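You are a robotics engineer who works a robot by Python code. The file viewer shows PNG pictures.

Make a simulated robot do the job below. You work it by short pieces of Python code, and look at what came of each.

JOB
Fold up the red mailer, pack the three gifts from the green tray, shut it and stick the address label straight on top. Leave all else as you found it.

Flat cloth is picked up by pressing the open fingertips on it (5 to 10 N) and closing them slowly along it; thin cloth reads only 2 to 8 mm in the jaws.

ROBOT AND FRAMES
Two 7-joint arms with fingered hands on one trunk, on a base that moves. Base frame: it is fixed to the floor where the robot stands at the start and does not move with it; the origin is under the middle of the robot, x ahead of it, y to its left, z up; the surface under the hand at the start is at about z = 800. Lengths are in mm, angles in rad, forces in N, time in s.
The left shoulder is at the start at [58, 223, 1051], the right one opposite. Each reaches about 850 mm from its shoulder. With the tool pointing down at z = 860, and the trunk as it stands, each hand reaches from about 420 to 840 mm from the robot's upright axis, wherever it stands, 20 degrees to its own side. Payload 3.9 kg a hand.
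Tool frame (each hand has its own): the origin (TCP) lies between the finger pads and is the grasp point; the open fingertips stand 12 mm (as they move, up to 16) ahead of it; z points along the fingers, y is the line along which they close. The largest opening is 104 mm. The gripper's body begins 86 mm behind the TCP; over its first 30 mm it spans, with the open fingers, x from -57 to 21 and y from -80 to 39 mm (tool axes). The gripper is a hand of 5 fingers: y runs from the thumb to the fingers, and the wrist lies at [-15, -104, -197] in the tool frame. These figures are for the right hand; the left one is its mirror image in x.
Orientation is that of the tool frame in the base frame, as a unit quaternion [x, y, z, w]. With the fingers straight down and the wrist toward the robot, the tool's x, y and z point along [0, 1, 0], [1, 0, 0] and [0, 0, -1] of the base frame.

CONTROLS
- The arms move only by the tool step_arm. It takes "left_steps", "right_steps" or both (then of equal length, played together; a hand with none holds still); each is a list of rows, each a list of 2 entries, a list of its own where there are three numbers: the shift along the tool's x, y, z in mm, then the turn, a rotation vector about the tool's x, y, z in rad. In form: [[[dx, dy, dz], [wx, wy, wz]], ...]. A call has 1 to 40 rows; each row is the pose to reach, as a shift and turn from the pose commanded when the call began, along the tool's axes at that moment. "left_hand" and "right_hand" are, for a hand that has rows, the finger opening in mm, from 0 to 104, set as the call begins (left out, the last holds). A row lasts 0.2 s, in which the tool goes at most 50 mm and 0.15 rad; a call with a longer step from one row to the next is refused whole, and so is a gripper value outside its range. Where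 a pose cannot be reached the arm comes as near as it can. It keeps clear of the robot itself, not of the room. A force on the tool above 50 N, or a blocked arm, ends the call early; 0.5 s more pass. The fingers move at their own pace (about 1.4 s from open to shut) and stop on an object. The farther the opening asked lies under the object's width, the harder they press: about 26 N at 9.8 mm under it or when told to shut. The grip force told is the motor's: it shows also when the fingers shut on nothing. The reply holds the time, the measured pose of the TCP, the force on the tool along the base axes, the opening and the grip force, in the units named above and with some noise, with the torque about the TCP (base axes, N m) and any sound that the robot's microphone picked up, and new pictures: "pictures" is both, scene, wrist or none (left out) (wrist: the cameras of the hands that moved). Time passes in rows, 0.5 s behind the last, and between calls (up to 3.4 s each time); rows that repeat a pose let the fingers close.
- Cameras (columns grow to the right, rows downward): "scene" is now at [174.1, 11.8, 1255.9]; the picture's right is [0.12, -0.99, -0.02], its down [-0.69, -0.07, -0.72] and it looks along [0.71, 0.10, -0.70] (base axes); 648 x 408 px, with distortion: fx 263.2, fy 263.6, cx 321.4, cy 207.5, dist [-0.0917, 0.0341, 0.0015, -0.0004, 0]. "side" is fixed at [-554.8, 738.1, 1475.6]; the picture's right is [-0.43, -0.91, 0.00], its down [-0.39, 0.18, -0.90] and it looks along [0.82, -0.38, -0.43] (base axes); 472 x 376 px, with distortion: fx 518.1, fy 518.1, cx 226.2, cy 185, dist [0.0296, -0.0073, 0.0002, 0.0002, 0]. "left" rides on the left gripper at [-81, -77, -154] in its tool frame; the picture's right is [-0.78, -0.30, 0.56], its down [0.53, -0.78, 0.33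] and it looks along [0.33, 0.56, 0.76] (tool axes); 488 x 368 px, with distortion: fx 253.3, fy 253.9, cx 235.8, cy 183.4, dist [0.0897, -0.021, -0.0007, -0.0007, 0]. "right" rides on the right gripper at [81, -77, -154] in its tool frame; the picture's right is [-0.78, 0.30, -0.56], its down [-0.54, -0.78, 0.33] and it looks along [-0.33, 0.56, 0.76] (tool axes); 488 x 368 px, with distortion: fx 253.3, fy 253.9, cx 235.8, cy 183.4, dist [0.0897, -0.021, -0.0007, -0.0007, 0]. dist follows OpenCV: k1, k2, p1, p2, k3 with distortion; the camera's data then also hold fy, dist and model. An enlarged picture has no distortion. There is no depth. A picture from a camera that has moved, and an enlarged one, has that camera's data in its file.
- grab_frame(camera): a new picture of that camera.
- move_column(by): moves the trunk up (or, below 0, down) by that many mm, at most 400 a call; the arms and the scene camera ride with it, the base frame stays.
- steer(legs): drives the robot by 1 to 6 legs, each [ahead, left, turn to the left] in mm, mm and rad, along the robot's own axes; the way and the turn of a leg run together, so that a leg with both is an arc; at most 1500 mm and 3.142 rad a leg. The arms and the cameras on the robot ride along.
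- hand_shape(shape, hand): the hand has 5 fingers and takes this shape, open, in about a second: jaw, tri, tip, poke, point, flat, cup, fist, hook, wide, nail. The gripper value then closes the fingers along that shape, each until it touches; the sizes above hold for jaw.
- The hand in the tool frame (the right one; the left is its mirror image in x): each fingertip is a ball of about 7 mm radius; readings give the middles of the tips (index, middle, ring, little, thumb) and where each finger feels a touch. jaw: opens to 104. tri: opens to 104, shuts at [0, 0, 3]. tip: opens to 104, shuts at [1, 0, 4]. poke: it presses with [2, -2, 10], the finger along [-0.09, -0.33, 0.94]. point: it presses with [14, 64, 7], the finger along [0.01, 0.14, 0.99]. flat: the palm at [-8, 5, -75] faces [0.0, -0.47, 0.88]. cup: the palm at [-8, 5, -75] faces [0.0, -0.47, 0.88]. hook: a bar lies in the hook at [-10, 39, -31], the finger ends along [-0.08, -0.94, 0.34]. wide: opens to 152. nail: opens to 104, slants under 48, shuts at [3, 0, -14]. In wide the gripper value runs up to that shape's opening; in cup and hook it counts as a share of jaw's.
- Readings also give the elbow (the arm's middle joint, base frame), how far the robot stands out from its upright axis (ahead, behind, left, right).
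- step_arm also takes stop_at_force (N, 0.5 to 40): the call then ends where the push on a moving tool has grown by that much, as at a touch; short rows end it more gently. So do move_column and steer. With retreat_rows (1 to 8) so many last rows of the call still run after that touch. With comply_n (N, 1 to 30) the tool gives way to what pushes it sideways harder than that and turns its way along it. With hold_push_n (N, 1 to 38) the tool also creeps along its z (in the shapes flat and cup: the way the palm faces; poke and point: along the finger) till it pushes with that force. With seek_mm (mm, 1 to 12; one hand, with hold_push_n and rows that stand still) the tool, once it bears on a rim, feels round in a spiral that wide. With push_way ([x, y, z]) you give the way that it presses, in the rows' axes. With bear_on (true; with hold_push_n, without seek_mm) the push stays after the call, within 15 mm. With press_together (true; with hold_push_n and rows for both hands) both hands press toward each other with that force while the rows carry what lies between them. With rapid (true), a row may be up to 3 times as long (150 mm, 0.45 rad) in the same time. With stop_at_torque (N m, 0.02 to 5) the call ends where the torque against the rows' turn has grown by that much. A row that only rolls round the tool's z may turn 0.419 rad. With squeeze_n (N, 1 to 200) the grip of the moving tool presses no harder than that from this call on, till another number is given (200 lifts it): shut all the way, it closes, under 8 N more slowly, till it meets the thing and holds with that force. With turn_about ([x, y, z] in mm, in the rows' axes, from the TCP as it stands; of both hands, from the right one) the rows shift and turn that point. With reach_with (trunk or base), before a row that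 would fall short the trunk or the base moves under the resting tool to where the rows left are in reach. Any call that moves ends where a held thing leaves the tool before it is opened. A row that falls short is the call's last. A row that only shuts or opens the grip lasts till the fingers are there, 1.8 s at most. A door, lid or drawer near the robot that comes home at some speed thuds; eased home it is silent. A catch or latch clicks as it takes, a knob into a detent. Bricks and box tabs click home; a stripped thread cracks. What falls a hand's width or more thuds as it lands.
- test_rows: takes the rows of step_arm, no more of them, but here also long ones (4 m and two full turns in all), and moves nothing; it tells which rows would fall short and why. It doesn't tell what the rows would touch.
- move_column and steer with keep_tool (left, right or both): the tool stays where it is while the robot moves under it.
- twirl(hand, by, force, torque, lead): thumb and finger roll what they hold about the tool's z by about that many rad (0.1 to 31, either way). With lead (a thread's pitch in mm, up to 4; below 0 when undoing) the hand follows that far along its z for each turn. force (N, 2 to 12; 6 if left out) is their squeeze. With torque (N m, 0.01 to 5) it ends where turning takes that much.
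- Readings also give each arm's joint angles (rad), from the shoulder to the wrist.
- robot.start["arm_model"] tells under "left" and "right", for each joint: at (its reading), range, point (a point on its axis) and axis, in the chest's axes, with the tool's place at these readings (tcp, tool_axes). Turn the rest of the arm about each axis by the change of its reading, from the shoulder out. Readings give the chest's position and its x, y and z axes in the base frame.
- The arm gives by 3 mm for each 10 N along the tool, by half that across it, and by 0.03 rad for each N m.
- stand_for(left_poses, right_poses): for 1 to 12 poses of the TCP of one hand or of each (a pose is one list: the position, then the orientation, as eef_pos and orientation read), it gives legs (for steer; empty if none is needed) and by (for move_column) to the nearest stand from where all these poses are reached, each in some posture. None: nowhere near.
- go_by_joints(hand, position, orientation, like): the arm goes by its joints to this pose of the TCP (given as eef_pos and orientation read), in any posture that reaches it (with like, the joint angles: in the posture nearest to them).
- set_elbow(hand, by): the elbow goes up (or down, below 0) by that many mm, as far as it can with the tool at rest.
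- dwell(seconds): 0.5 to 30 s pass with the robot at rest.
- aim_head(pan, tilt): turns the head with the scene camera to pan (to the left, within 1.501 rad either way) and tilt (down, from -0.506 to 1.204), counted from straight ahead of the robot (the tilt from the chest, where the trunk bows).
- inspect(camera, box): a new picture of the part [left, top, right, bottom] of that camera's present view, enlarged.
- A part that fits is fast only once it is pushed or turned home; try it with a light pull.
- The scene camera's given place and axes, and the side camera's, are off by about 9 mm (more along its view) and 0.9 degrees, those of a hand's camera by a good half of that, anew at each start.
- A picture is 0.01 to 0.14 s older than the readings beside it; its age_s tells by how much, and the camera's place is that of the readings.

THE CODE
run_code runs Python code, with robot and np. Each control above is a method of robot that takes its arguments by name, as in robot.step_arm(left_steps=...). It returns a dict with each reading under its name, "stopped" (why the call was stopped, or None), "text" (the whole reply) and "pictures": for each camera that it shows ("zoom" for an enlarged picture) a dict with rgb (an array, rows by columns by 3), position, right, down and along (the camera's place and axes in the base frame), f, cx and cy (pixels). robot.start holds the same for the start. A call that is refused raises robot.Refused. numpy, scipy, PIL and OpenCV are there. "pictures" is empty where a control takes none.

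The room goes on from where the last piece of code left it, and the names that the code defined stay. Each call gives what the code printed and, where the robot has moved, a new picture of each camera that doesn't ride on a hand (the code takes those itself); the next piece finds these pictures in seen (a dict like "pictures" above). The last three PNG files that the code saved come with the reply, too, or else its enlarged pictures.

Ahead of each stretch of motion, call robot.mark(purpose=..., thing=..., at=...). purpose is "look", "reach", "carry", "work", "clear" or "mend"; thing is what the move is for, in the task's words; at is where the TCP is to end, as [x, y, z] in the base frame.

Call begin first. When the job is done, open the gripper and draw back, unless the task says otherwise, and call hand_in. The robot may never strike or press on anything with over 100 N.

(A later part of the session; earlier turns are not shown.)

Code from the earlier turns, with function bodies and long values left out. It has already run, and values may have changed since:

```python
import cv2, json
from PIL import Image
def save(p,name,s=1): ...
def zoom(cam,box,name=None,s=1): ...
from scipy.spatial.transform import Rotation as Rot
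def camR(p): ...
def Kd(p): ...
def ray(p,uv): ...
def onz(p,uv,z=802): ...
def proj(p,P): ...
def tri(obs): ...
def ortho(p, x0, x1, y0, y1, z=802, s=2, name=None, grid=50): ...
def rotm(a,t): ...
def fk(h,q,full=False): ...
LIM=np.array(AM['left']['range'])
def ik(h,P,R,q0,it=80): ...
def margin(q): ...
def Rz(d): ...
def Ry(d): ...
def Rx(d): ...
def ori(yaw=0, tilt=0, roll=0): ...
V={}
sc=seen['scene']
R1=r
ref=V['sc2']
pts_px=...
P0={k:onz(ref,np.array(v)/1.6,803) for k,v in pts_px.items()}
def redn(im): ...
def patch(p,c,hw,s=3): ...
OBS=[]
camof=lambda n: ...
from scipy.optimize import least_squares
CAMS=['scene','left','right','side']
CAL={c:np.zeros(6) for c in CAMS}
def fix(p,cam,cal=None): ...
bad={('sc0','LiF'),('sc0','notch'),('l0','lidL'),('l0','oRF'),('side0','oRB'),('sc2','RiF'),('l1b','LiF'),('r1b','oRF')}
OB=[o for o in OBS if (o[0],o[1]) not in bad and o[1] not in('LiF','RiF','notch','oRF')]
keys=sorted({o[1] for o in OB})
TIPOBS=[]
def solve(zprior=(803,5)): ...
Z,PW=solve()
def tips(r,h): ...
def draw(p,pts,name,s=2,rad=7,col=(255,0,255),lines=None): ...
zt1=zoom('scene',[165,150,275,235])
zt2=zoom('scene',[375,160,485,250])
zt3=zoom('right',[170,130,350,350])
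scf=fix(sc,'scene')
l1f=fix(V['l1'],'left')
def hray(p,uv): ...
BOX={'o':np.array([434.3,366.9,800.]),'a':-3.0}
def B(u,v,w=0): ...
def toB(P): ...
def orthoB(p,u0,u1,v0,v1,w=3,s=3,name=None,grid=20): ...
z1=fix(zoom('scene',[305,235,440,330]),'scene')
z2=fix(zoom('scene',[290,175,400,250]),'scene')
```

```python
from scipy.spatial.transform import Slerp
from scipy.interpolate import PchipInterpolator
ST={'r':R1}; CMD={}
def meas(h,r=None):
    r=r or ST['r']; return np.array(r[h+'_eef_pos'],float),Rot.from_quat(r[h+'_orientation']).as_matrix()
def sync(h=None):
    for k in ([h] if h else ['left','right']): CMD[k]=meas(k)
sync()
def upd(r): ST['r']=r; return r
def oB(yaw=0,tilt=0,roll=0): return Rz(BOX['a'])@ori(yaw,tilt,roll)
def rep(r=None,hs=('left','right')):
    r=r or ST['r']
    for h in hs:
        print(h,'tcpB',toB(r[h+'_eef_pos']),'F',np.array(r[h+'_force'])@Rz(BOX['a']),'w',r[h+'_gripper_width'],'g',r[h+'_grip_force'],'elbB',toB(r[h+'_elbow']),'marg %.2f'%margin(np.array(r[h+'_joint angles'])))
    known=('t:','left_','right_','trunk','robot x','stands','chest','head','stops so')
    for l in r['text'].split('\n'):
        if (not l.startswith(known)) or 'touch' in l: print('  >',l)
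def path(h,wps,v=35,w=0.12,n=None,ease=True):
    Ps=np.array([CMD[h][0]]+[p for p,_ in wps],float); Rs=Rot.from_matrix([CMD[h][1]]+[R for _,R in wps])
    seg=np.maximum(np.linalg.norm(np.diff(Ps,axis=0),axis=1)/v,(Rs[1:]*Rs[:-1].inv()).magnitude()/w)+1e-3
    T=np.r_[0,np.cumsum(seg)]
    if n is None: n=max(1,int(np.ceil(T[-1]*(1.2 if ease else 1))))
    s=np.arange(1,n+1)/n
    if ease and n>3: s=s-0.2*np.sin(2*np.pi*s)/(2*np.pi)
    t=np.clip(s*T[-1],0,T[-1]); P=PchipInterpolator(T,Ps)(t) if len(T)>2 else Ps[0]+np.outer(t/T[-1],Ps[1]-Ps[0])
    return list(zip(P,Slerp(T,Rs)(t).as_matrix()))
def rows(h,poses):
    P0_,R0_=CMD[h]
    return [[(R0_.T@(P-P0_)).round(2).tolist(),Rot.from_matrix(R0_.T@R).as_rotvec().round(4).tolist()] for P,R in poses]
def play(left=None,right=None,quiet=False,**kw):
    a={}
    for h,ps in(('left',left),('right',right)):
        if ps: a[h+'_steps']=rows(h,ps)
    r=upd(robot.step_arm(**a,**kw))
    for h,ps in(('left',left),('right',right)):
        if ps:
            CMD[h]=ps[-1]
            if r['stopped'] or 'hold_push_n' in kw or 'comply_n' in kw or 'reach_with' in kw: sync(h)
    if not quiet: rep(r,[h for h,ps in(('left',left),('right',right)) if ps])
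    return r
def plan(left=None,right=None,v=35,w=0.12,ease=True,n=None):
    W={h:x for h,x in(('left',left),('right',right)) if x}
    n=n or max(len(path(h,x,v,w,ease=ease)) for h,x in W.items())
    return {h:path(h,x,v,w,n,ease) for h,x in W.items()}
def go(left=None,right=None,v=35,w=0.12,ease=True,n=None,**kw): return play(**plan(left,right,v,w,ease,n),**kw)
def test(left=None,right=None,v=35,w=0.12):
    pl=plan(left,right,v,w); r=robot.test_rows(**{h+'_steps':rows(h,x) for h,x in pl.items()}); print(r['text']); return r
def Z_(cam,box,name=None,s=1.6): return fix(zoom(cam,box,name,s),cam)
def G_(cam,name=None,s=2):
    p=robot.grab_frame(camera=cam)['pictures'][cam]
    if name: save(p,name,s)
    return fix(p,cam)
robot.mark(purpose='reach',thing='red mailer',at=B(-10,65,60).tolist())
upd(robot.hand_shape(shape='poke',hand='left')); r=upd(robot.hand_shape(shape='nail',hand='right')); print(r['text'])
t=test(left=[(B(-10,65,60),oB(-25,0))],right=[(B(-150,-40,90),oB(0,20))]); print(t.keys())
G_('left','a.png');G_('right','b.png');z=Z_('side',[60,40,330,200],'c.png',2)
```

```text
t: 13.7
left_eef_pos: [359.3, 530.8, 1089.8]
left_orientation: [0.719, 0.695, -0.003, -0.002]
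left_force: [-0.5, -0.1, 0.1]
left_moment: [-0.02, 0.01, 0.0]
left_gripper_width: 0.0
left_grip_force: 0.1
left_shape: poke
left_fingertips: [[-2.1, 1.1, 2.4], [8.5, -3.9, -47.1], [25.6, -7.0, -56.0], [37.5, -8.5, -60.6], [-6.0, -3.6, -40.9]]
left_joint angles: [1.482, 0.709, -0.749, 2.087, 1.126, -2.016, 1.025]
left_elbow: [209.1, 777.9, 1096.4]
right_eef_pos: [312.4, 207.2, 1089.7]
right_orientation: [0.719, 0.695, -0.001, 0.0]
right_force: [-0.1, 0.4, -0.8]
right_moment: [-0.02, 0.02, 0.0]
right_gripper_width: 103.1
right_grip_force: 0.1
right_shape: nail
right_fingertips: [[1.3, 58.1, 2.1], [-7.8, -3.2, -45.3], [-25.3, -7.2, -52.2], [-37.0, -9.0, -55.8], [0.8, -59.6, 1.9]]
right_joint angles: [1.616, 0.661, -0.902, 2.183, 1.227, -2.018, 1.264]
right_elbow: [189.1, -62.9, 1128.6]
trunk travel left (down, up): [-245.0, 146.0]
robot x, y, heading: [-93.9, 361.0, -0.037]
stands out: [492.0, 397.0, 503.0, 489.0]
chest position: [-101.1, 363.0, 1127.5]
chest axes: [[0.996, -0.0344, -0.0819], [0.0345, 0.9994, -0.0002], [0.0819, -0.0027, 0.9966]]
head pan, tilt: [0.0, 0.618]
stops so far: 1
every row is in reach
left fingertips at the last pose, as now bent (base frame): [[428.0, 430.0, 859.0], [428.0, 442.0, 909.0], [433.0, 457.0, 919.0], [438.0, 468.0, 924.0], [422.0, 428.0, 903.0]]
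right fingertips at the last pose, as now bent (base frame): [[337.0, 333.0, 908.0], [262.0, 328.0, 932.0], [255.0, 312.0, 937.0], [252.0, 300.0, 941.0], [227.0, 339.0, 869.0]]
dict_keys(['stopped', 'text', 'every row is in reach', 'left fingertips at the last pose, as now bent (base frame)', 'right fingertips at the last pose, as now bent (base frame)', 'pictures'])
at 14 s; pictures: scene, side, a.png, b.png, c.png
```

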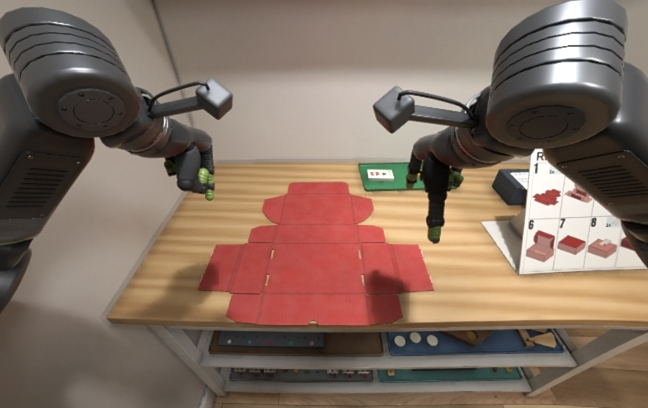

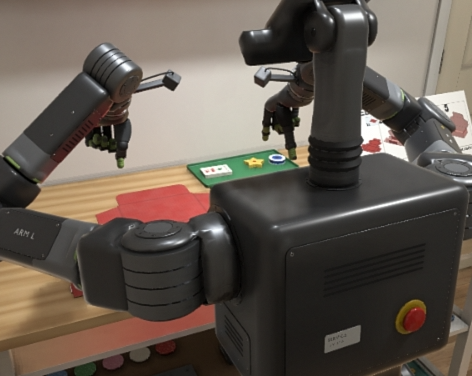

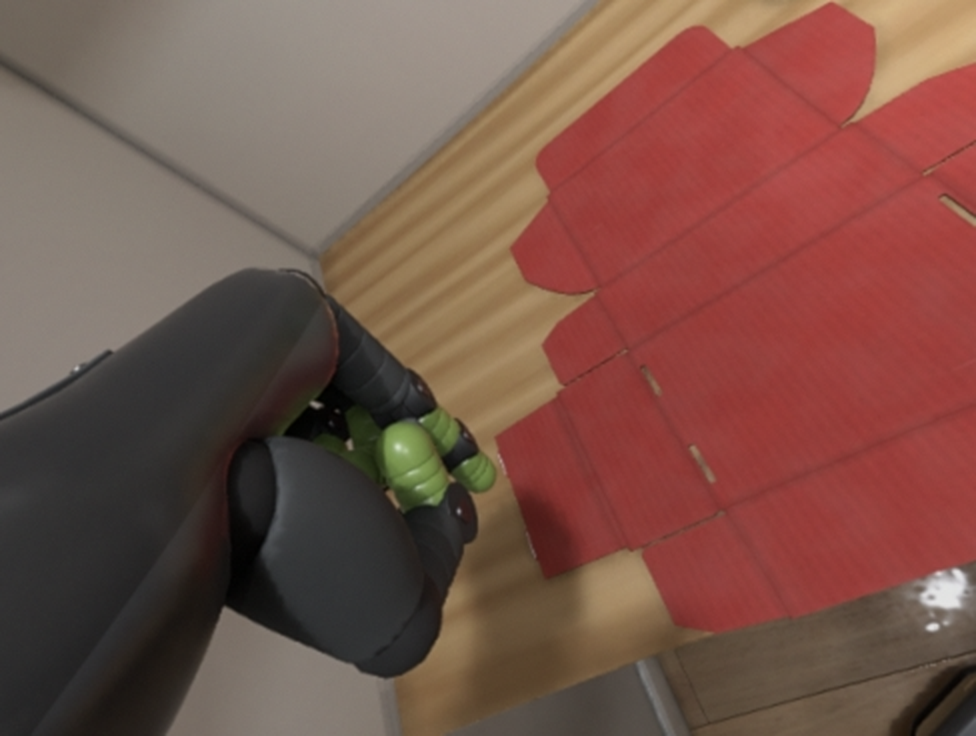

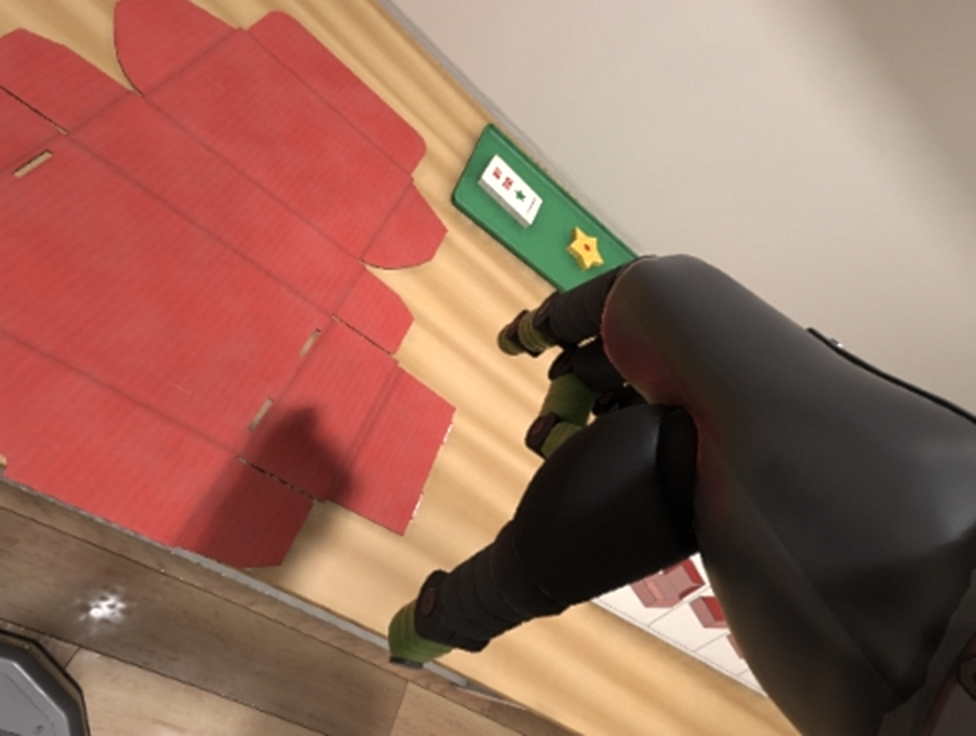

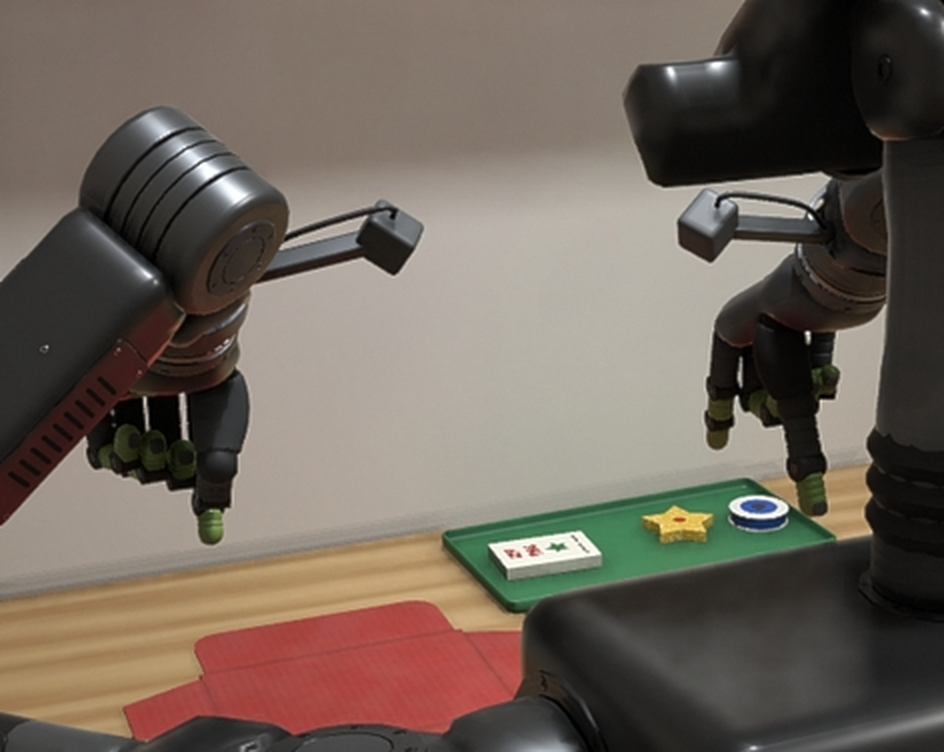

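```python
def chest(r=None):
    r=r or ST['r']; return np.array(r['chest position']),Rot.from_matrix(np.array(r['chest axes']).T).as_matrix()
def predict(h,poses,q=None,verbose=True):
    c,C=chest(); q=np.array(ST['r'][h+'_joint angles']) if q is None else q; out=[]
    for P,R in poses:
        Pc=C.T@(P-c);Rc=C.T@R
        for k in range(12):
            p,Rt,ax,pt=fk(h,q,True); e=np.r_[(Pc-p)/300,Rot.from_matrix(Rc@Rt.T).as_rotvec()]
            J=np.vstack([np.cross(ax,p-pt).T/300,ax.T]); q=np.clip(q+J.T@np.linalg.solve(J@J.T+1e-3*np.eye(6),e),LIM[:,0],LIM[:,1])
        out.append((toB(C@pt[3]+c),margin(q),np.linalg.norm(Pc-p),q.copy()))
    E=np.array([o[0] for o in out])
    if verbose: print(h,'elbow v max/min %.0f %.0f'%(E[:,1].max(),E[:,1].min()),'w min %.0f'%E[:,2].min(),'end',E[-1],'min marg %.2f'%min(o[1] for o in out),'err %.1f'%max(o[2] for o in out))
    return out
pl=plan(left=[(B(-10,65,30),oB(0,0))],right=[(B(-150,-85,70),oB(0,20))])
for h in pl: predict(h,pl[h])
r=play(**pl,right_hand=44); print(r['right_fingertips'])
zr=Z_('right',[190,150,330,300],'a.png',2); G_('left','b.png'); print(proj(fix(r['pictures']['scene'],'scene'),tips(r,'right')) if r['pictures'] else '')
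```

```text
left elbow v max/min 397 342 w min 169 end [-254.4  342.3  168.5] min marg 0.03 err 0.0
right elbow v max/min -387 -440 w min 192 end [-223.4 -387.4  192.2] min marg 0.01 err 0.0
left tcpB [-9.9 65.8 32.6] F [-1.   0.4 -0.3] w 0.0 g 0.1 elbB [-244.5  350.1  198. ] marg 0.56
right tcpB [-150.5  -85.8   72. ] F [ 0.  -0.2  0.3] w 43.5 g 0.1 elbB [-205.3 -379.7  240.5] marg 0.08
  > left joints allow a turn about the tool's z of: [3.665, -2.094]
  > right joints allow a turn about the tool's z of: [0.698, -1.745]
[[0.6, 29.5, -14.4], [-9.2, -4.5, -47.7], [-24.6, -6.9, -55.1], [-35.7, -7.9, -60.8], [0.5, -29.5, -15.3]]
at 17 s; pictures: scene, side, a.png, b.png
```

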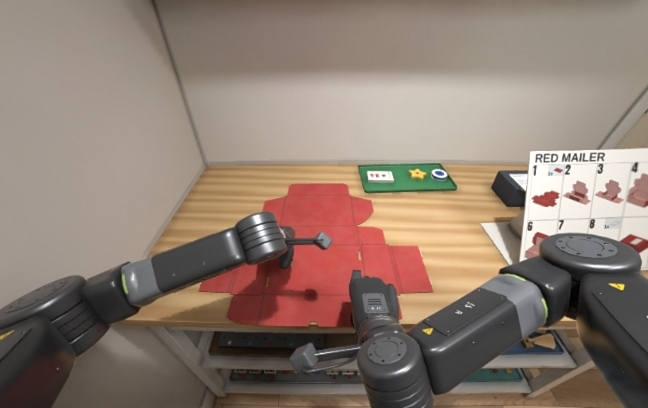

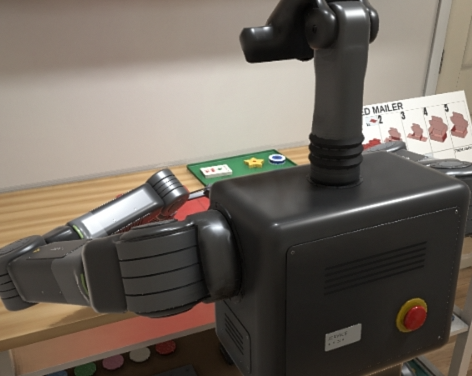

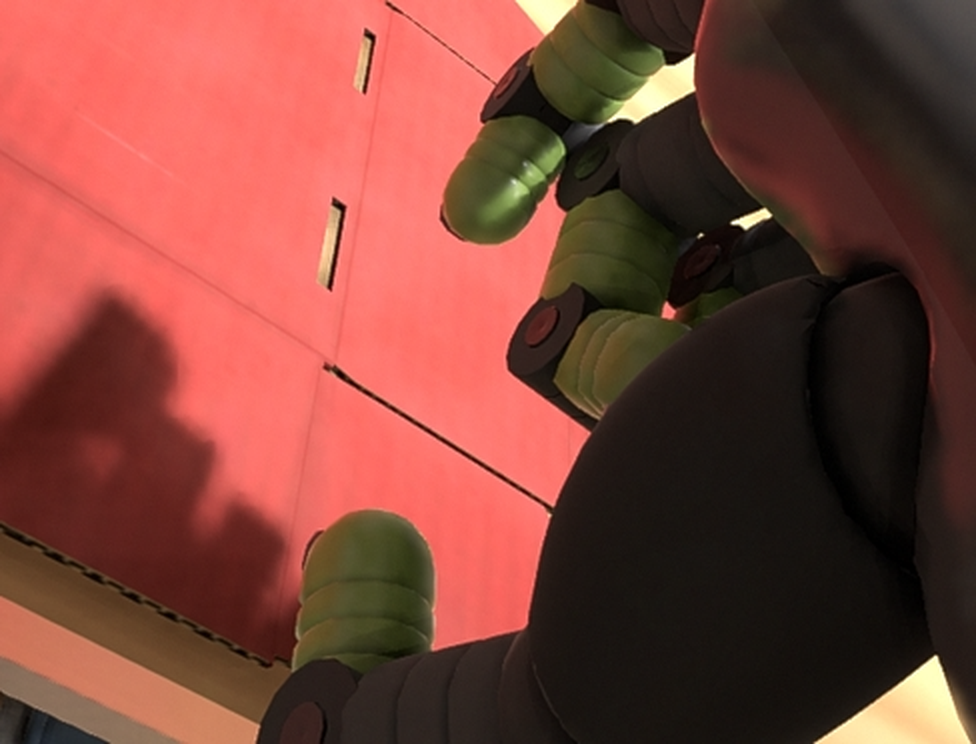

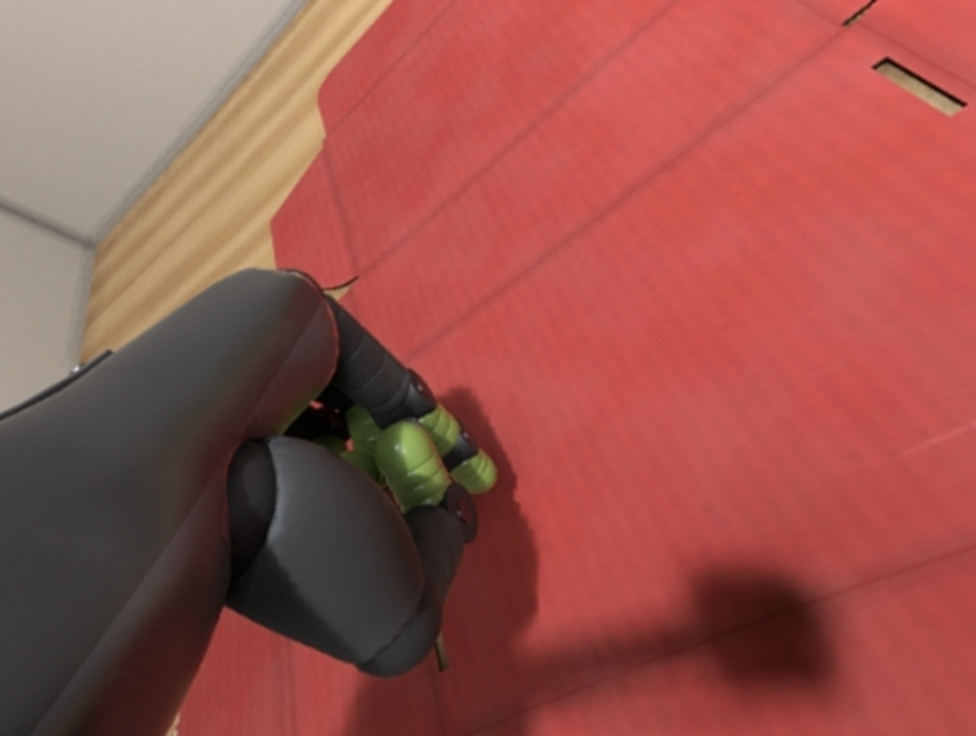

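```python
def toolpt(p,h,uv,x):
    P,R=meas(h); o=R.T@(p['position']-P); v=R.T@ray(p,uv); return o+v*(x-o[0])/v[0]
for n,uv,x in [('thumb pin',(300,735),10.5),('thumb nail',(310,545),4),('thumb tipc',(368,572),0.5),('thumb shaft',(362,655),0.5),('idx pin',(508,85),8.5),('idx nail',(443,215),3),('idx tipc',(493,198),0.6),('idx shaft',(522,140),0.6),('mid pin',(541,326),-1)]:
    print(n,toolpt(zr,'right',np.array(uv)/2,x))
draw(zr,tips(r,'right'),'a.png',2)
za=Z_('right',[220,240,275,295],'b.png',2); zb2=Z_('right',[235,155,290,210],'c.png',2)
print(r['right_joint angles'])
```

```text
thumb pin [ 10.5 -52.7 -31.6]
thumb nail [  4.  -26.9  -7.6]
thumb tipc [  0.5 -29.8 -17.5]
thumb shaft [  0.5 -40.1 -21.9]
idx pin [  8.5  39.1 -26.6]
idx nail [  3.   25.3 -10.7]
idx tipc [  0.6  27.  -18.9]
idx shaft [  0.6  36.7 -21.8]
mid pin [ -1.    1.3 -36.6]
[1.374, 0.468, -1.801, 2.429, 0.209, -1.92, 1.861]
at 17 s; pictures: a.png, b.png, c.png
```

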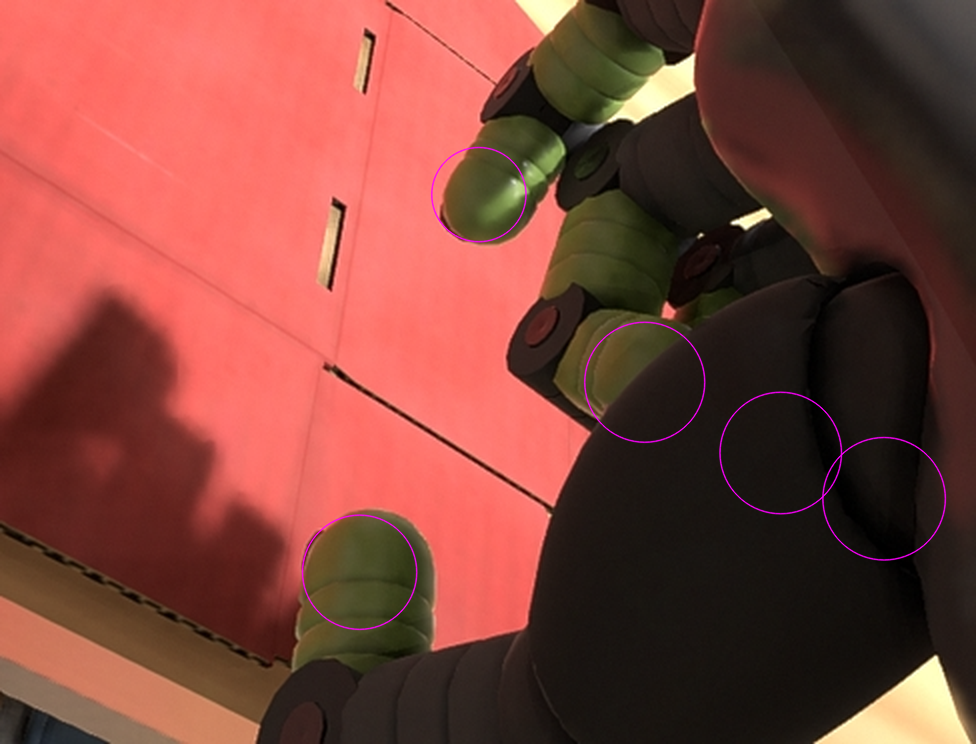

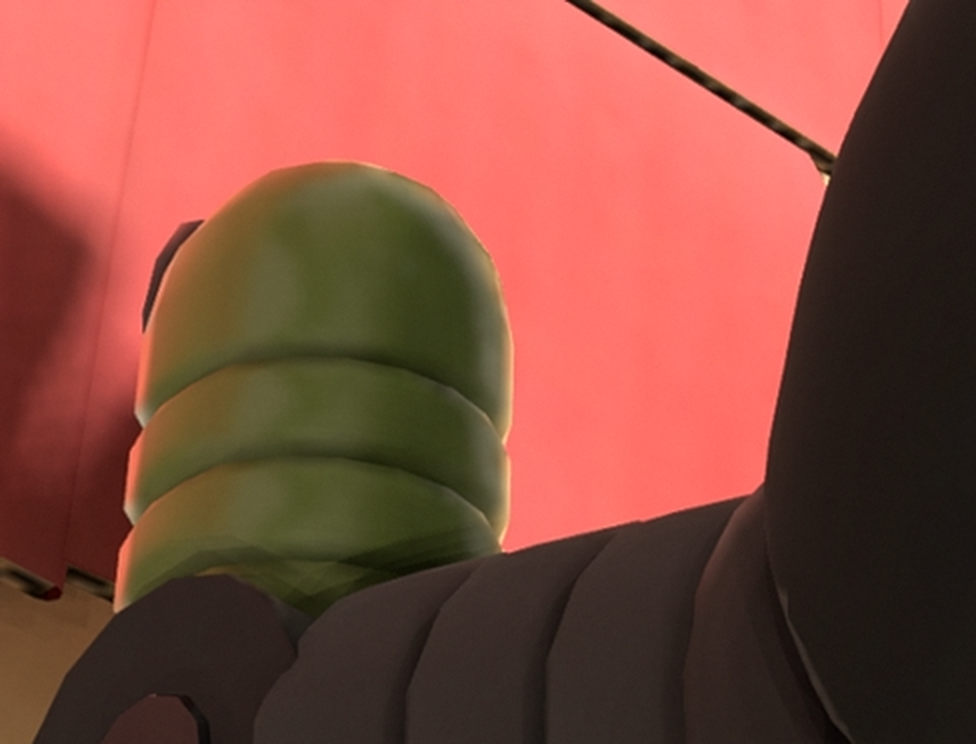

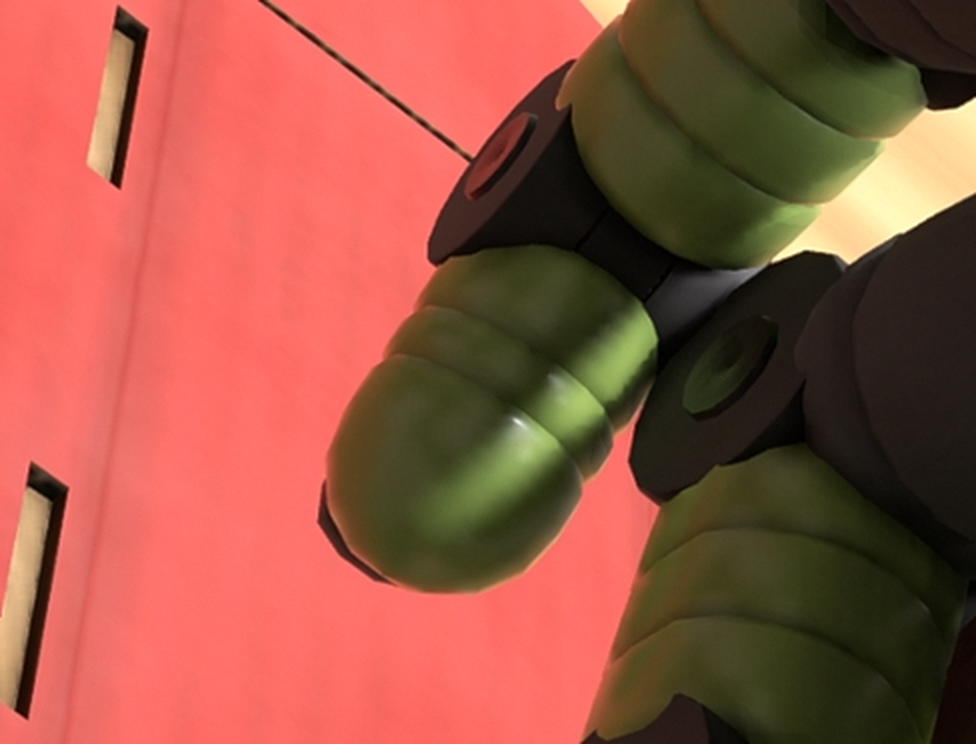

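```python
TH=np.array([0.5,-29.5,-15.3]); IX=np.array([0.6,29.5,-14.4])
def at(off,P,R): return (np.array(P,float)-R@off,R)
robot.mark(purpose='reach',thing='red mailer, base and front wall',at=B(-10,65,13).tolist())
Rf=oB(0,28)
pl=plan(left=[(B(-10,65,16),oB(0,0))],right=[at(TH,B(-172,-85,25),Rf),at(TH,B(-168,-85,-10),Rf)],v=25)
predict('right',pl['right']); r=play(**pl)
robot.mark(purpose='work',thing='hold the base of the red mailer',at=B(-10,65,12).tolist())
r=play(left=[CMD['left']]*6,hold_push_n=12,push_way=[0,0,1],bear_on=True); print(toB(tips(r,'left')[0]), toB(tips(r,'right')[4]))
zr=Z_('right',[170,150,330,320],'a.png',2)
```

```text
right elbow v max/min -372 -379 w min 200 end [-214.4 -371.9  199.9] min marg 0.11 err 0.0
left tcpB [-8.9 63.3 18.3] F [ 0.  -0.5 -0.6] w 0.0 g 0.1 elbB [-248.2  351.5  191.8] marg 0.58
right tcpB [-134.6  -84.2   -7.6] F [ 0.5 -1.   0.3] w 43.5 g 0.0 elbB [-213.5 -370.8  201.9] marg 0.16
  > left joints allow a turn about the tool's z of: [3.665, -2.094]
  > right joints allow a turn about the tool's z of: [1.222, -1.92]
left tcpB [-7.5 64.1 13.6] F [ 0.6  1.9 12.3] w 0.0 g 0.0 elbB [-249.4  350.   190.1] marg 0.60
  > left_touch: [[-5.4, 1.9, 10.2], -, -, -, -]
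  > left joints allow a turn about the tool's z of: [3.491, -2.094]
[-9.7 61.1 11.4] [-168.2  -84.8   -7.4]
at 20 s; pictures: scene, side, a.png
```

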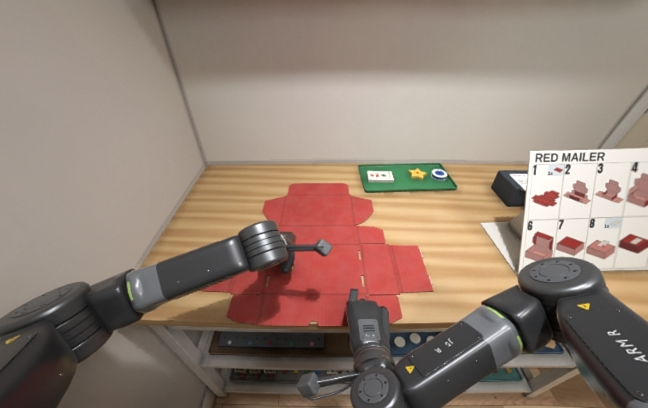

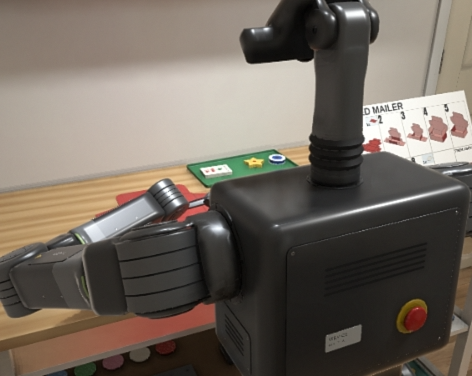

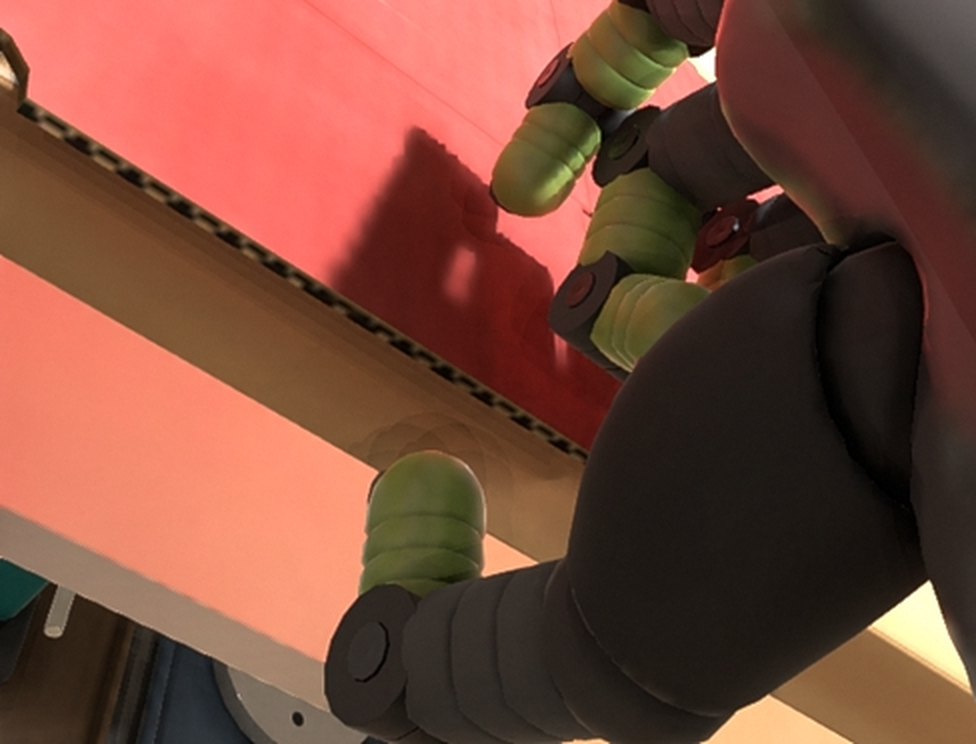

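```python
sync('right')
def arcF(a,r=66,d=10.5,v=-85):
    a=np.radians(a); return B(-76.5-r*np.cos(a)-d*np.sin(a),v,3.3+r*np.sin(a)-d*np.cos(a))
robot.mark(purpose='work',thing='fold up the front wall of the red mailer',at=at(TH,arcF(105),Rf)[0].tolist())
wp=[B(-155.5,-85,-10),B(-155,-85,2),B(-150,-85,10)]+[arcF(a) for a in (20,35,50)]
r=go(right=[at(TH,p,Rf) for p in wp],v=9); print(r['left_force'],toB(tips(r,'right')[4]))
zr=G_('right','a.png')
```

```text
right tcpB [-96.2 -86.8  43.8] F [-1.8 -1.1 -3.7] w 43.3 g 0.0 elbB [-204.7 -387.   241.3] marg 0.24
  > left_touch: [[-5.4, 4.3, 11.7], -, -, -, -]
  > right_touch: [-, -, -, -, [0.8, -23.5, -16.9]]
  > right joints allow a turn about the tool's z of: [0.349, -1.745]
[2.0, -1.1, 10.7] [-129.4  -85.9   43.4]
at 22 s; pictures: scene, side, a.png
```

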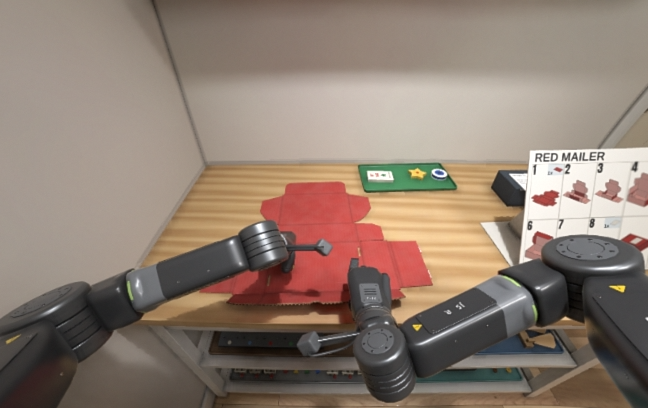

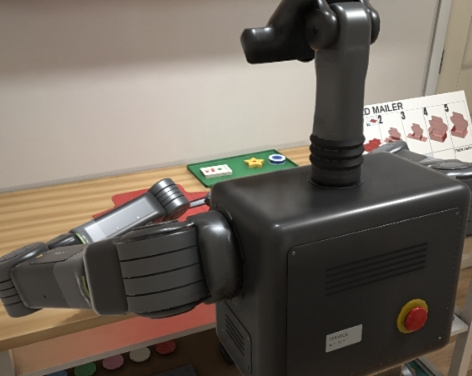

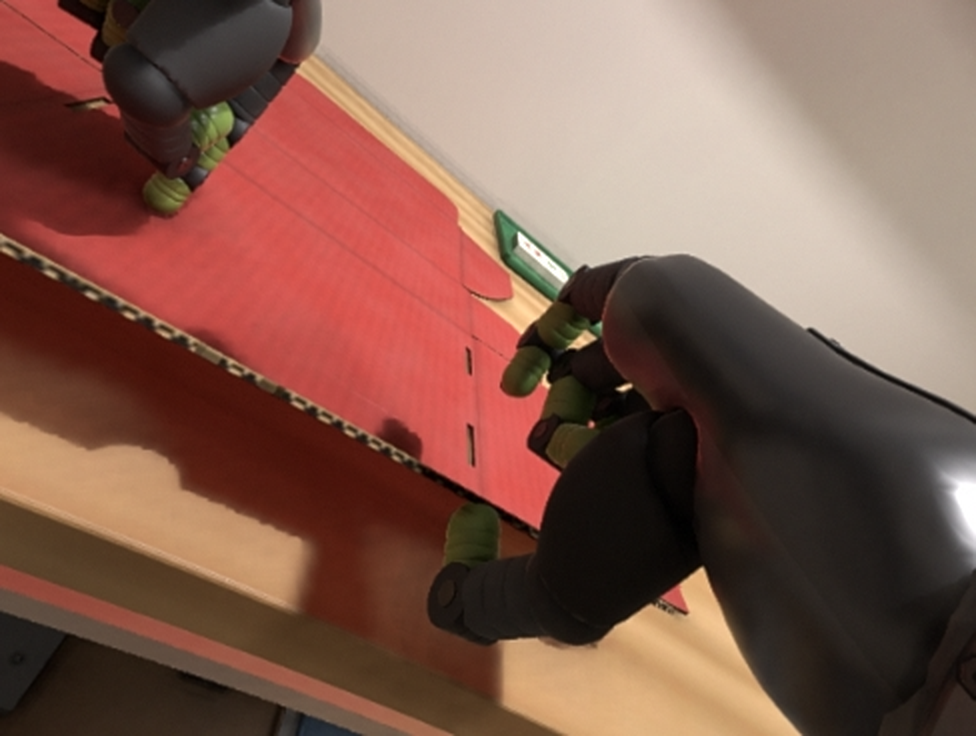

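```python
W0=3.3
def hinge(p,ax,deg):
    T=np.eye(4); R=rotm(ax,np.radians(deg)); T[:3,:3]=R; p=np.array(p,float); T[:3,3]=p-R@p; return T
ANG=dict(F=0,K=0,lid=0,tuck=0,eFR=0,eFL=0,eKR=0,eKL=0,oR=0,oL=0,sR=0,sL=0,iR=0,iL=0,dR=0,dL=0)
HZ=1.8
def frames(A=None):
    A={**ANG,**(A or {})}; T={'base':np.eye(4)}
    T['F']=hinge([-76.5,0,HZ],[0,1,0],A['F']); T['K']=hinge([76.5,0,HZ],[0,-1,0],A['K'])
    T['lid']=T['K']@hinge([151.5,0,HZ],[0,-1,0],A['lid']); T['tuck']=T['lid']@hinge([301,0,HZ],[0,-1,0],A['tuck'])
    for S,s in(('L',1),('R',-1)):
        T['eF'+S]=T['F']@hinge([0,118*s,HZ],[s,0,0],A['eF'+S]); T['eK'+S]=T['K']@hinge([0,118*s,HZ],[s,0,0],A['eK'+S])
        T['o'+S]=hinge([0,121*s,HZ],[s,0,0],A['o'+S]); T['s'+S]=T['o'+S]@hinge([0,196.5*s,HZ],[s,0,0],A['s'+S]); T['i'+S]=T['s'+S]@hinge([0,203*s,HZ],[s,0,0],A['i'+S])
        T['d'+S]=T['lid']@hinge([0,110.7*s,HZ],[s,0,0],A['d'+S])
    return T
POLY={'base':[(-76.5,-121),(-76.5,121),(76.5,121),(76.5,-121)],'F':[(-76.5,-118),(-151.7,-118),(-151.7,-10),(-141,0),(-151.7,10),(-151.7,118),(-76.5,118)],'K':[(76.5,-118),(151.5,-118),(151.5,118),(76.5,118)],'lid':[(151.5,-110.7),(301,-110.7),(301,110.7),(151.5,110.7)],'tuck':[(301,-105.7),(350,-105.7),(364,-100),(370,-86),(370,86),(364,100),(350,105.7),(301,105.7)]}
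for S,s in(('L',1),('R',-1)):
    e=[(80,118),(80,187),(83,190),(134.5,190),(146.5,165),(149.5,118)]
    POLY['eK'+S]=[(a,b*s) for a,b in e]; POLY['eF'+S]=[(-a,b*s) for a,b in e]
    POLY['o'+S]=[(-78,121*s),(-78,196.5*s),(78,196.5*s),(78,121*s)]; POLY['s'+S]=[(-74,196.5*s),(-74,203*s),(74,203*s),(74,196.5*s)]
    POLY['i'+S]=[(-74,203*s),(-71,276*s),(71,276*s),(74,203*s)]
    POLY['d'+S]=[(a,b*s) for a,b in [(154,110.7),(156,120),(161,131),(170,142),(185,155),(217,176),(272,176),(294.5,110.7)]]
def PP(n,u,v,w=W0,A=None):
    q=frames(A)[n]@np.array([u,v,w,1.]); return B(*q[:3])
def wire(A=None,only=None,w=W0):
    T=frames(A); L=[]
    for n,pg in POLY.items():
        if only and n not in only: continue
        L.append([B(*(T[n]@np.array([a,b,w,1.]))[:3]) for a,b in pg+[pg[0]]])
    for s in(1,-1):
        for t in(1,-1): L.append([B(t*a,s*b,W0) for a,b in[(24.5,112),(56.5,112),(56.5,117),(24.5,117),(24.5,112)]])
    return L
ANG['F']=50
z=Z_('scene',[200,170,450,330]); draw(z,[],'a.png',1.6,lines=wire()); draw(fix(robot.grab_frame(camera='left')['pictures']['left'],'left'),[],'b.png',2,lines=wire()); draw(zr,[],'c.png',2,lines=wire());
```

```text
at 22 s; pictures: a.png, b.png, c.png
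```

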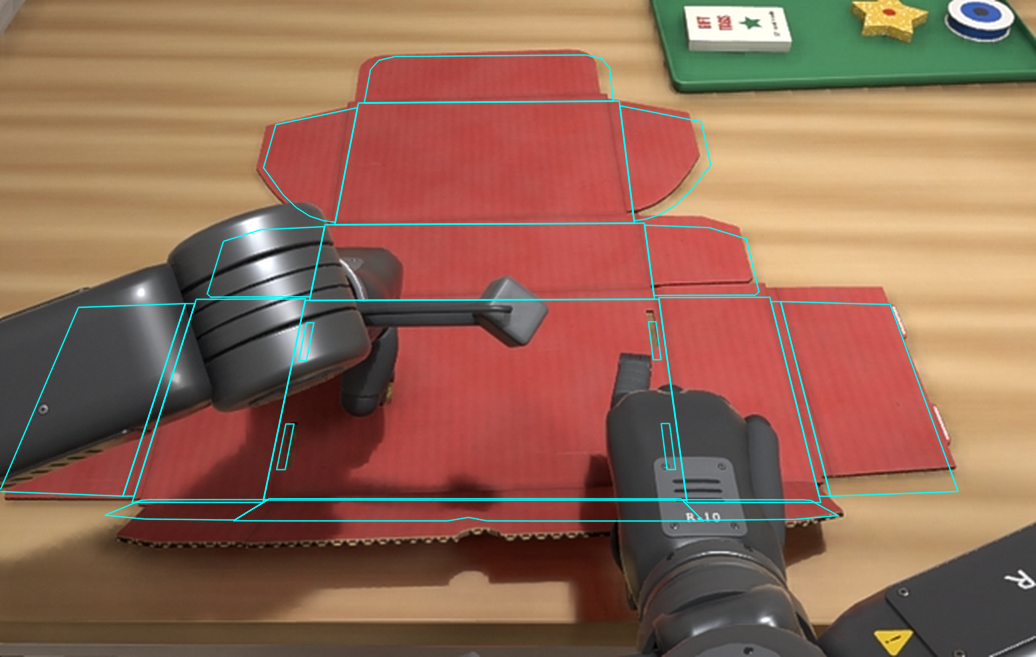

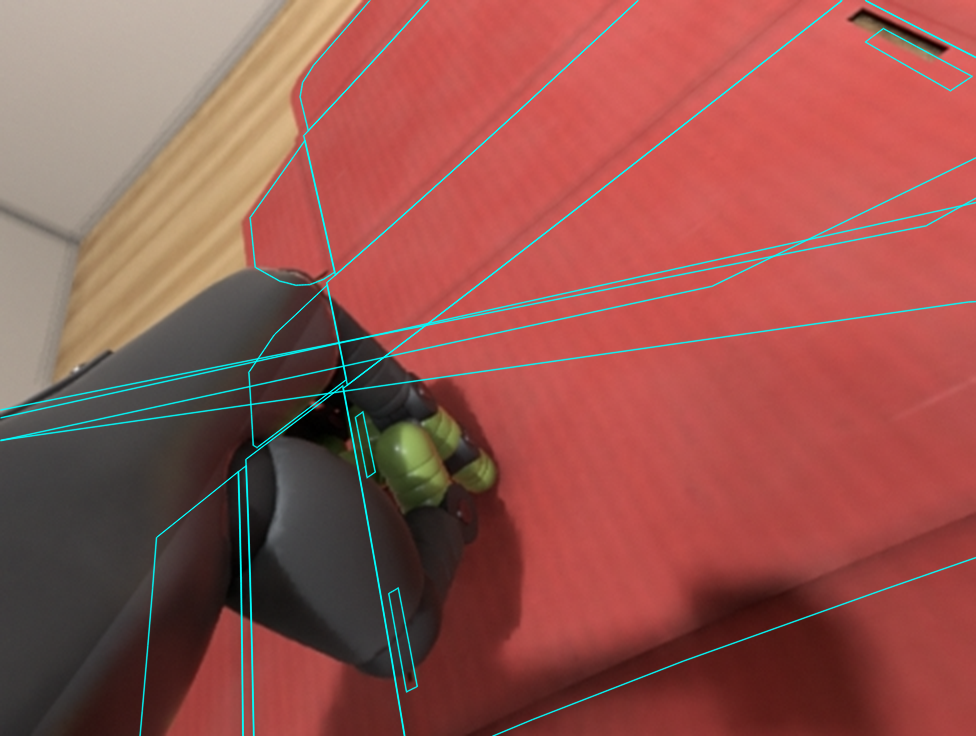

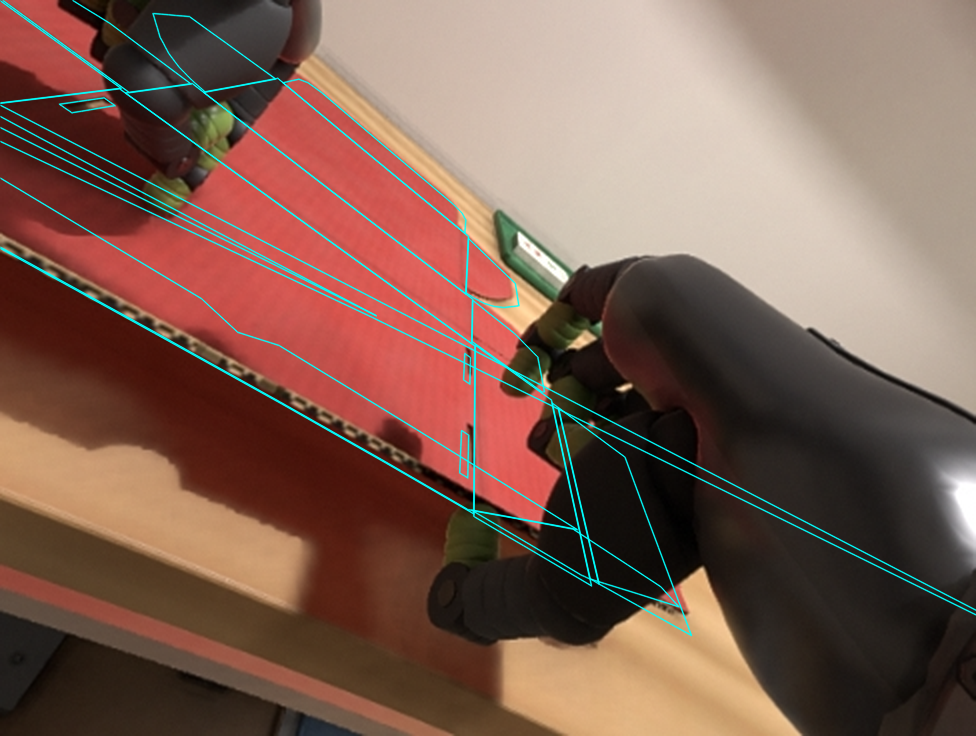

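```python
def draw(p,pts,name,s=2,rad=7,col=(255,0,255),lines=None):
    im=np.array(Image.fromarray(p['rgb']).resize((int(p['rgb'].shape[1]*s),int(p['rgb'].shape[0]*s)),Image.LANCZOS))
    for X in pts:
        uv=(proj(p,X)[0]+0.5)*s-0.5; d=(np.array(X)-p['position'])@p['along']
        if d>0 and np.abs(uv).max()<1e4: cv2.circle(im,(int(uv[0]*8),int(uv[1]*8)),int(rad*p['f']/d*s*8),col,1,cv2.LINE_AA,3)
    for L in (lines or []):
        L=np.array(L,float); Ld=np.vstack([np.linspace(L[i],L[i+1],12) for i in range(len(L)-1)])
        Q=(Ld-p['position'])@camR(p).T; ok=(Q[:,2]>5)&(np.hypot(Q[:,0],Q[:,1])<1.6*Q[:,2])
        uv=((proj(p,Ld)+0.5)*s-0.5)*8
        for i in range(len(Ld)-1):
            if ok[i] and ok[i+1]: cv2.line(im,tuple(uv[i].astype(int).tolist()),tuple(uv[i+1].astype(int).tolist()),(0,255,255),1,cv2.LINE_AA,3)
    if name: Image.fromarray(im).save(name)
    return im
def fitpts(obs,angs=(),pose=True,apply=True,s=1.0):
    # obs: (picture, pixel, panel, (u,v[,w]))
    o0=BOX['o'].copy();a0=BOX['a'];A0=dict(ANG)
    def setx(x):
        BOX['o']=o0+(np.r_[x[0],x[1],0] if pose else 0);BOX['a']=a0+(x[2] if pose else 0)
        for i,k in enumerate(angs): ANG[k]=A0[k]+x[3+i]
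    def res(x):
        setx(x);out=[]
        for p,uv,n,c in obs:
            X=PP(n,*c); v=ray(p,np.array(uv)/s); d=X-p['position']; out+=list(d-v*(d@v))
        return np.r_[out,x*0.003]
    so=least_squares(res,np.zeros(3+len(angs))); setx(so.x)
    print('box',BOX['o'],'%.2f'%BOX['a'],{k:round(float(ANG[k]),1) for k in angs},'res',np.linalg.norm(so.fun[:3*len(obs)].reshape(-1,3),axis=1))
    if not apply: setx(np.zeros(3+len(angs)))
robot.mark(purpose='work',thing='hold the base of the red mailer',at=B(-10,65,12).tolist())
r=play(left=[CMD['left']]*5,hold_push_n=22,push_way=[0,0,1],bear_on=True); print(r['left_fingertips'][0],r['right_force'])
z=Z_('scene',[200,170,450,330]); draw(z,[],'a.png',1.6,lines=wire());
```

```text
left tcpB [-5.8 62.9 13.3] F [ 2.   1.3 23. ] w 0.0 g 0.2 elbB [-250.9  350.4  185. ] marg 0.61
  > left_touch: [[-5.0, 3.3, 10.4], -, -, -, -]
  > right_touch: [-, -, -, -, [0.9, -24.7, -18.1]]
  > left joints allow a turn about the tool's z of: [3.491, -2.094]
[-2.0, -1.2, 3.9] [-1.7, -1.1, -3.5]
at 23 s; pictures: scene, side, a.png
```

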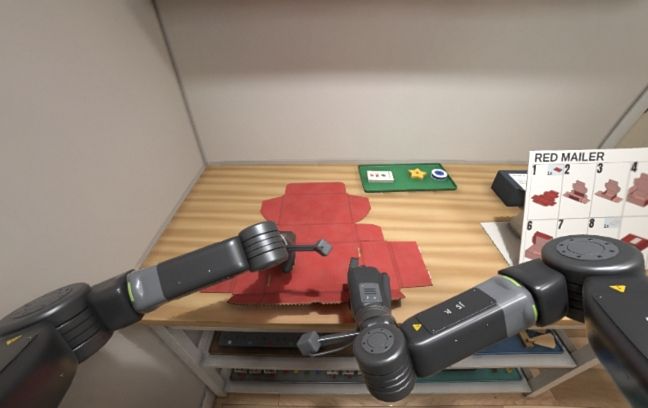

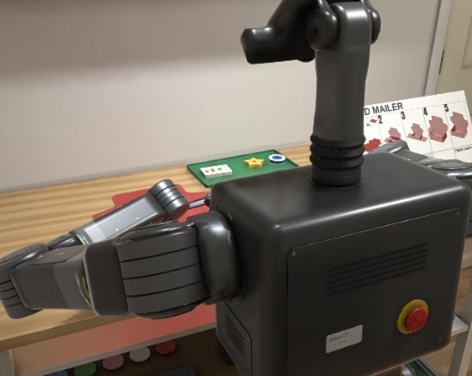

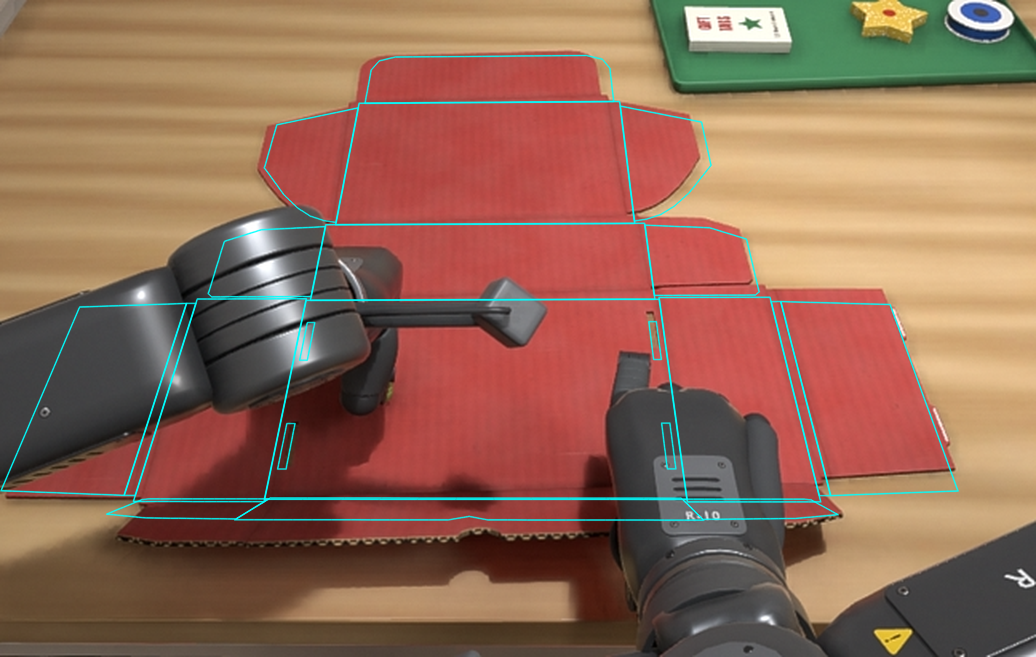

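```python
fitpts([(z,(267,125),'dL',(272,176)),(z,(690,115),'dR',(272,-176)),(z,(883,290),'iR',(71,-276)),(z,(955,468),'iR',(-71,-276)),(z,(7,495),'iL',(-71,276)),(z,(607,96),'lid',(301,-110.7)),(z,(118,537),'eFL',(-134.5,190)),(z,(478,529),'F',(-141,0))],angs=['F'],s=1.6)
draw(z,[],'a.png',1.6,lines=wire()); print(toB(tips(r,'right')[4]),toB(tips(r,'left')[0]))
```

```text
box [439. 365. 800.] -1.11 {'F': 39.9} res [0.  1.1 1.  0.7 1.5 1.4 1.5 1.1]
[-138.   -79.4   45.3] [-9.6 62.8  9.4]
at 23 s; pictures: a.png
```

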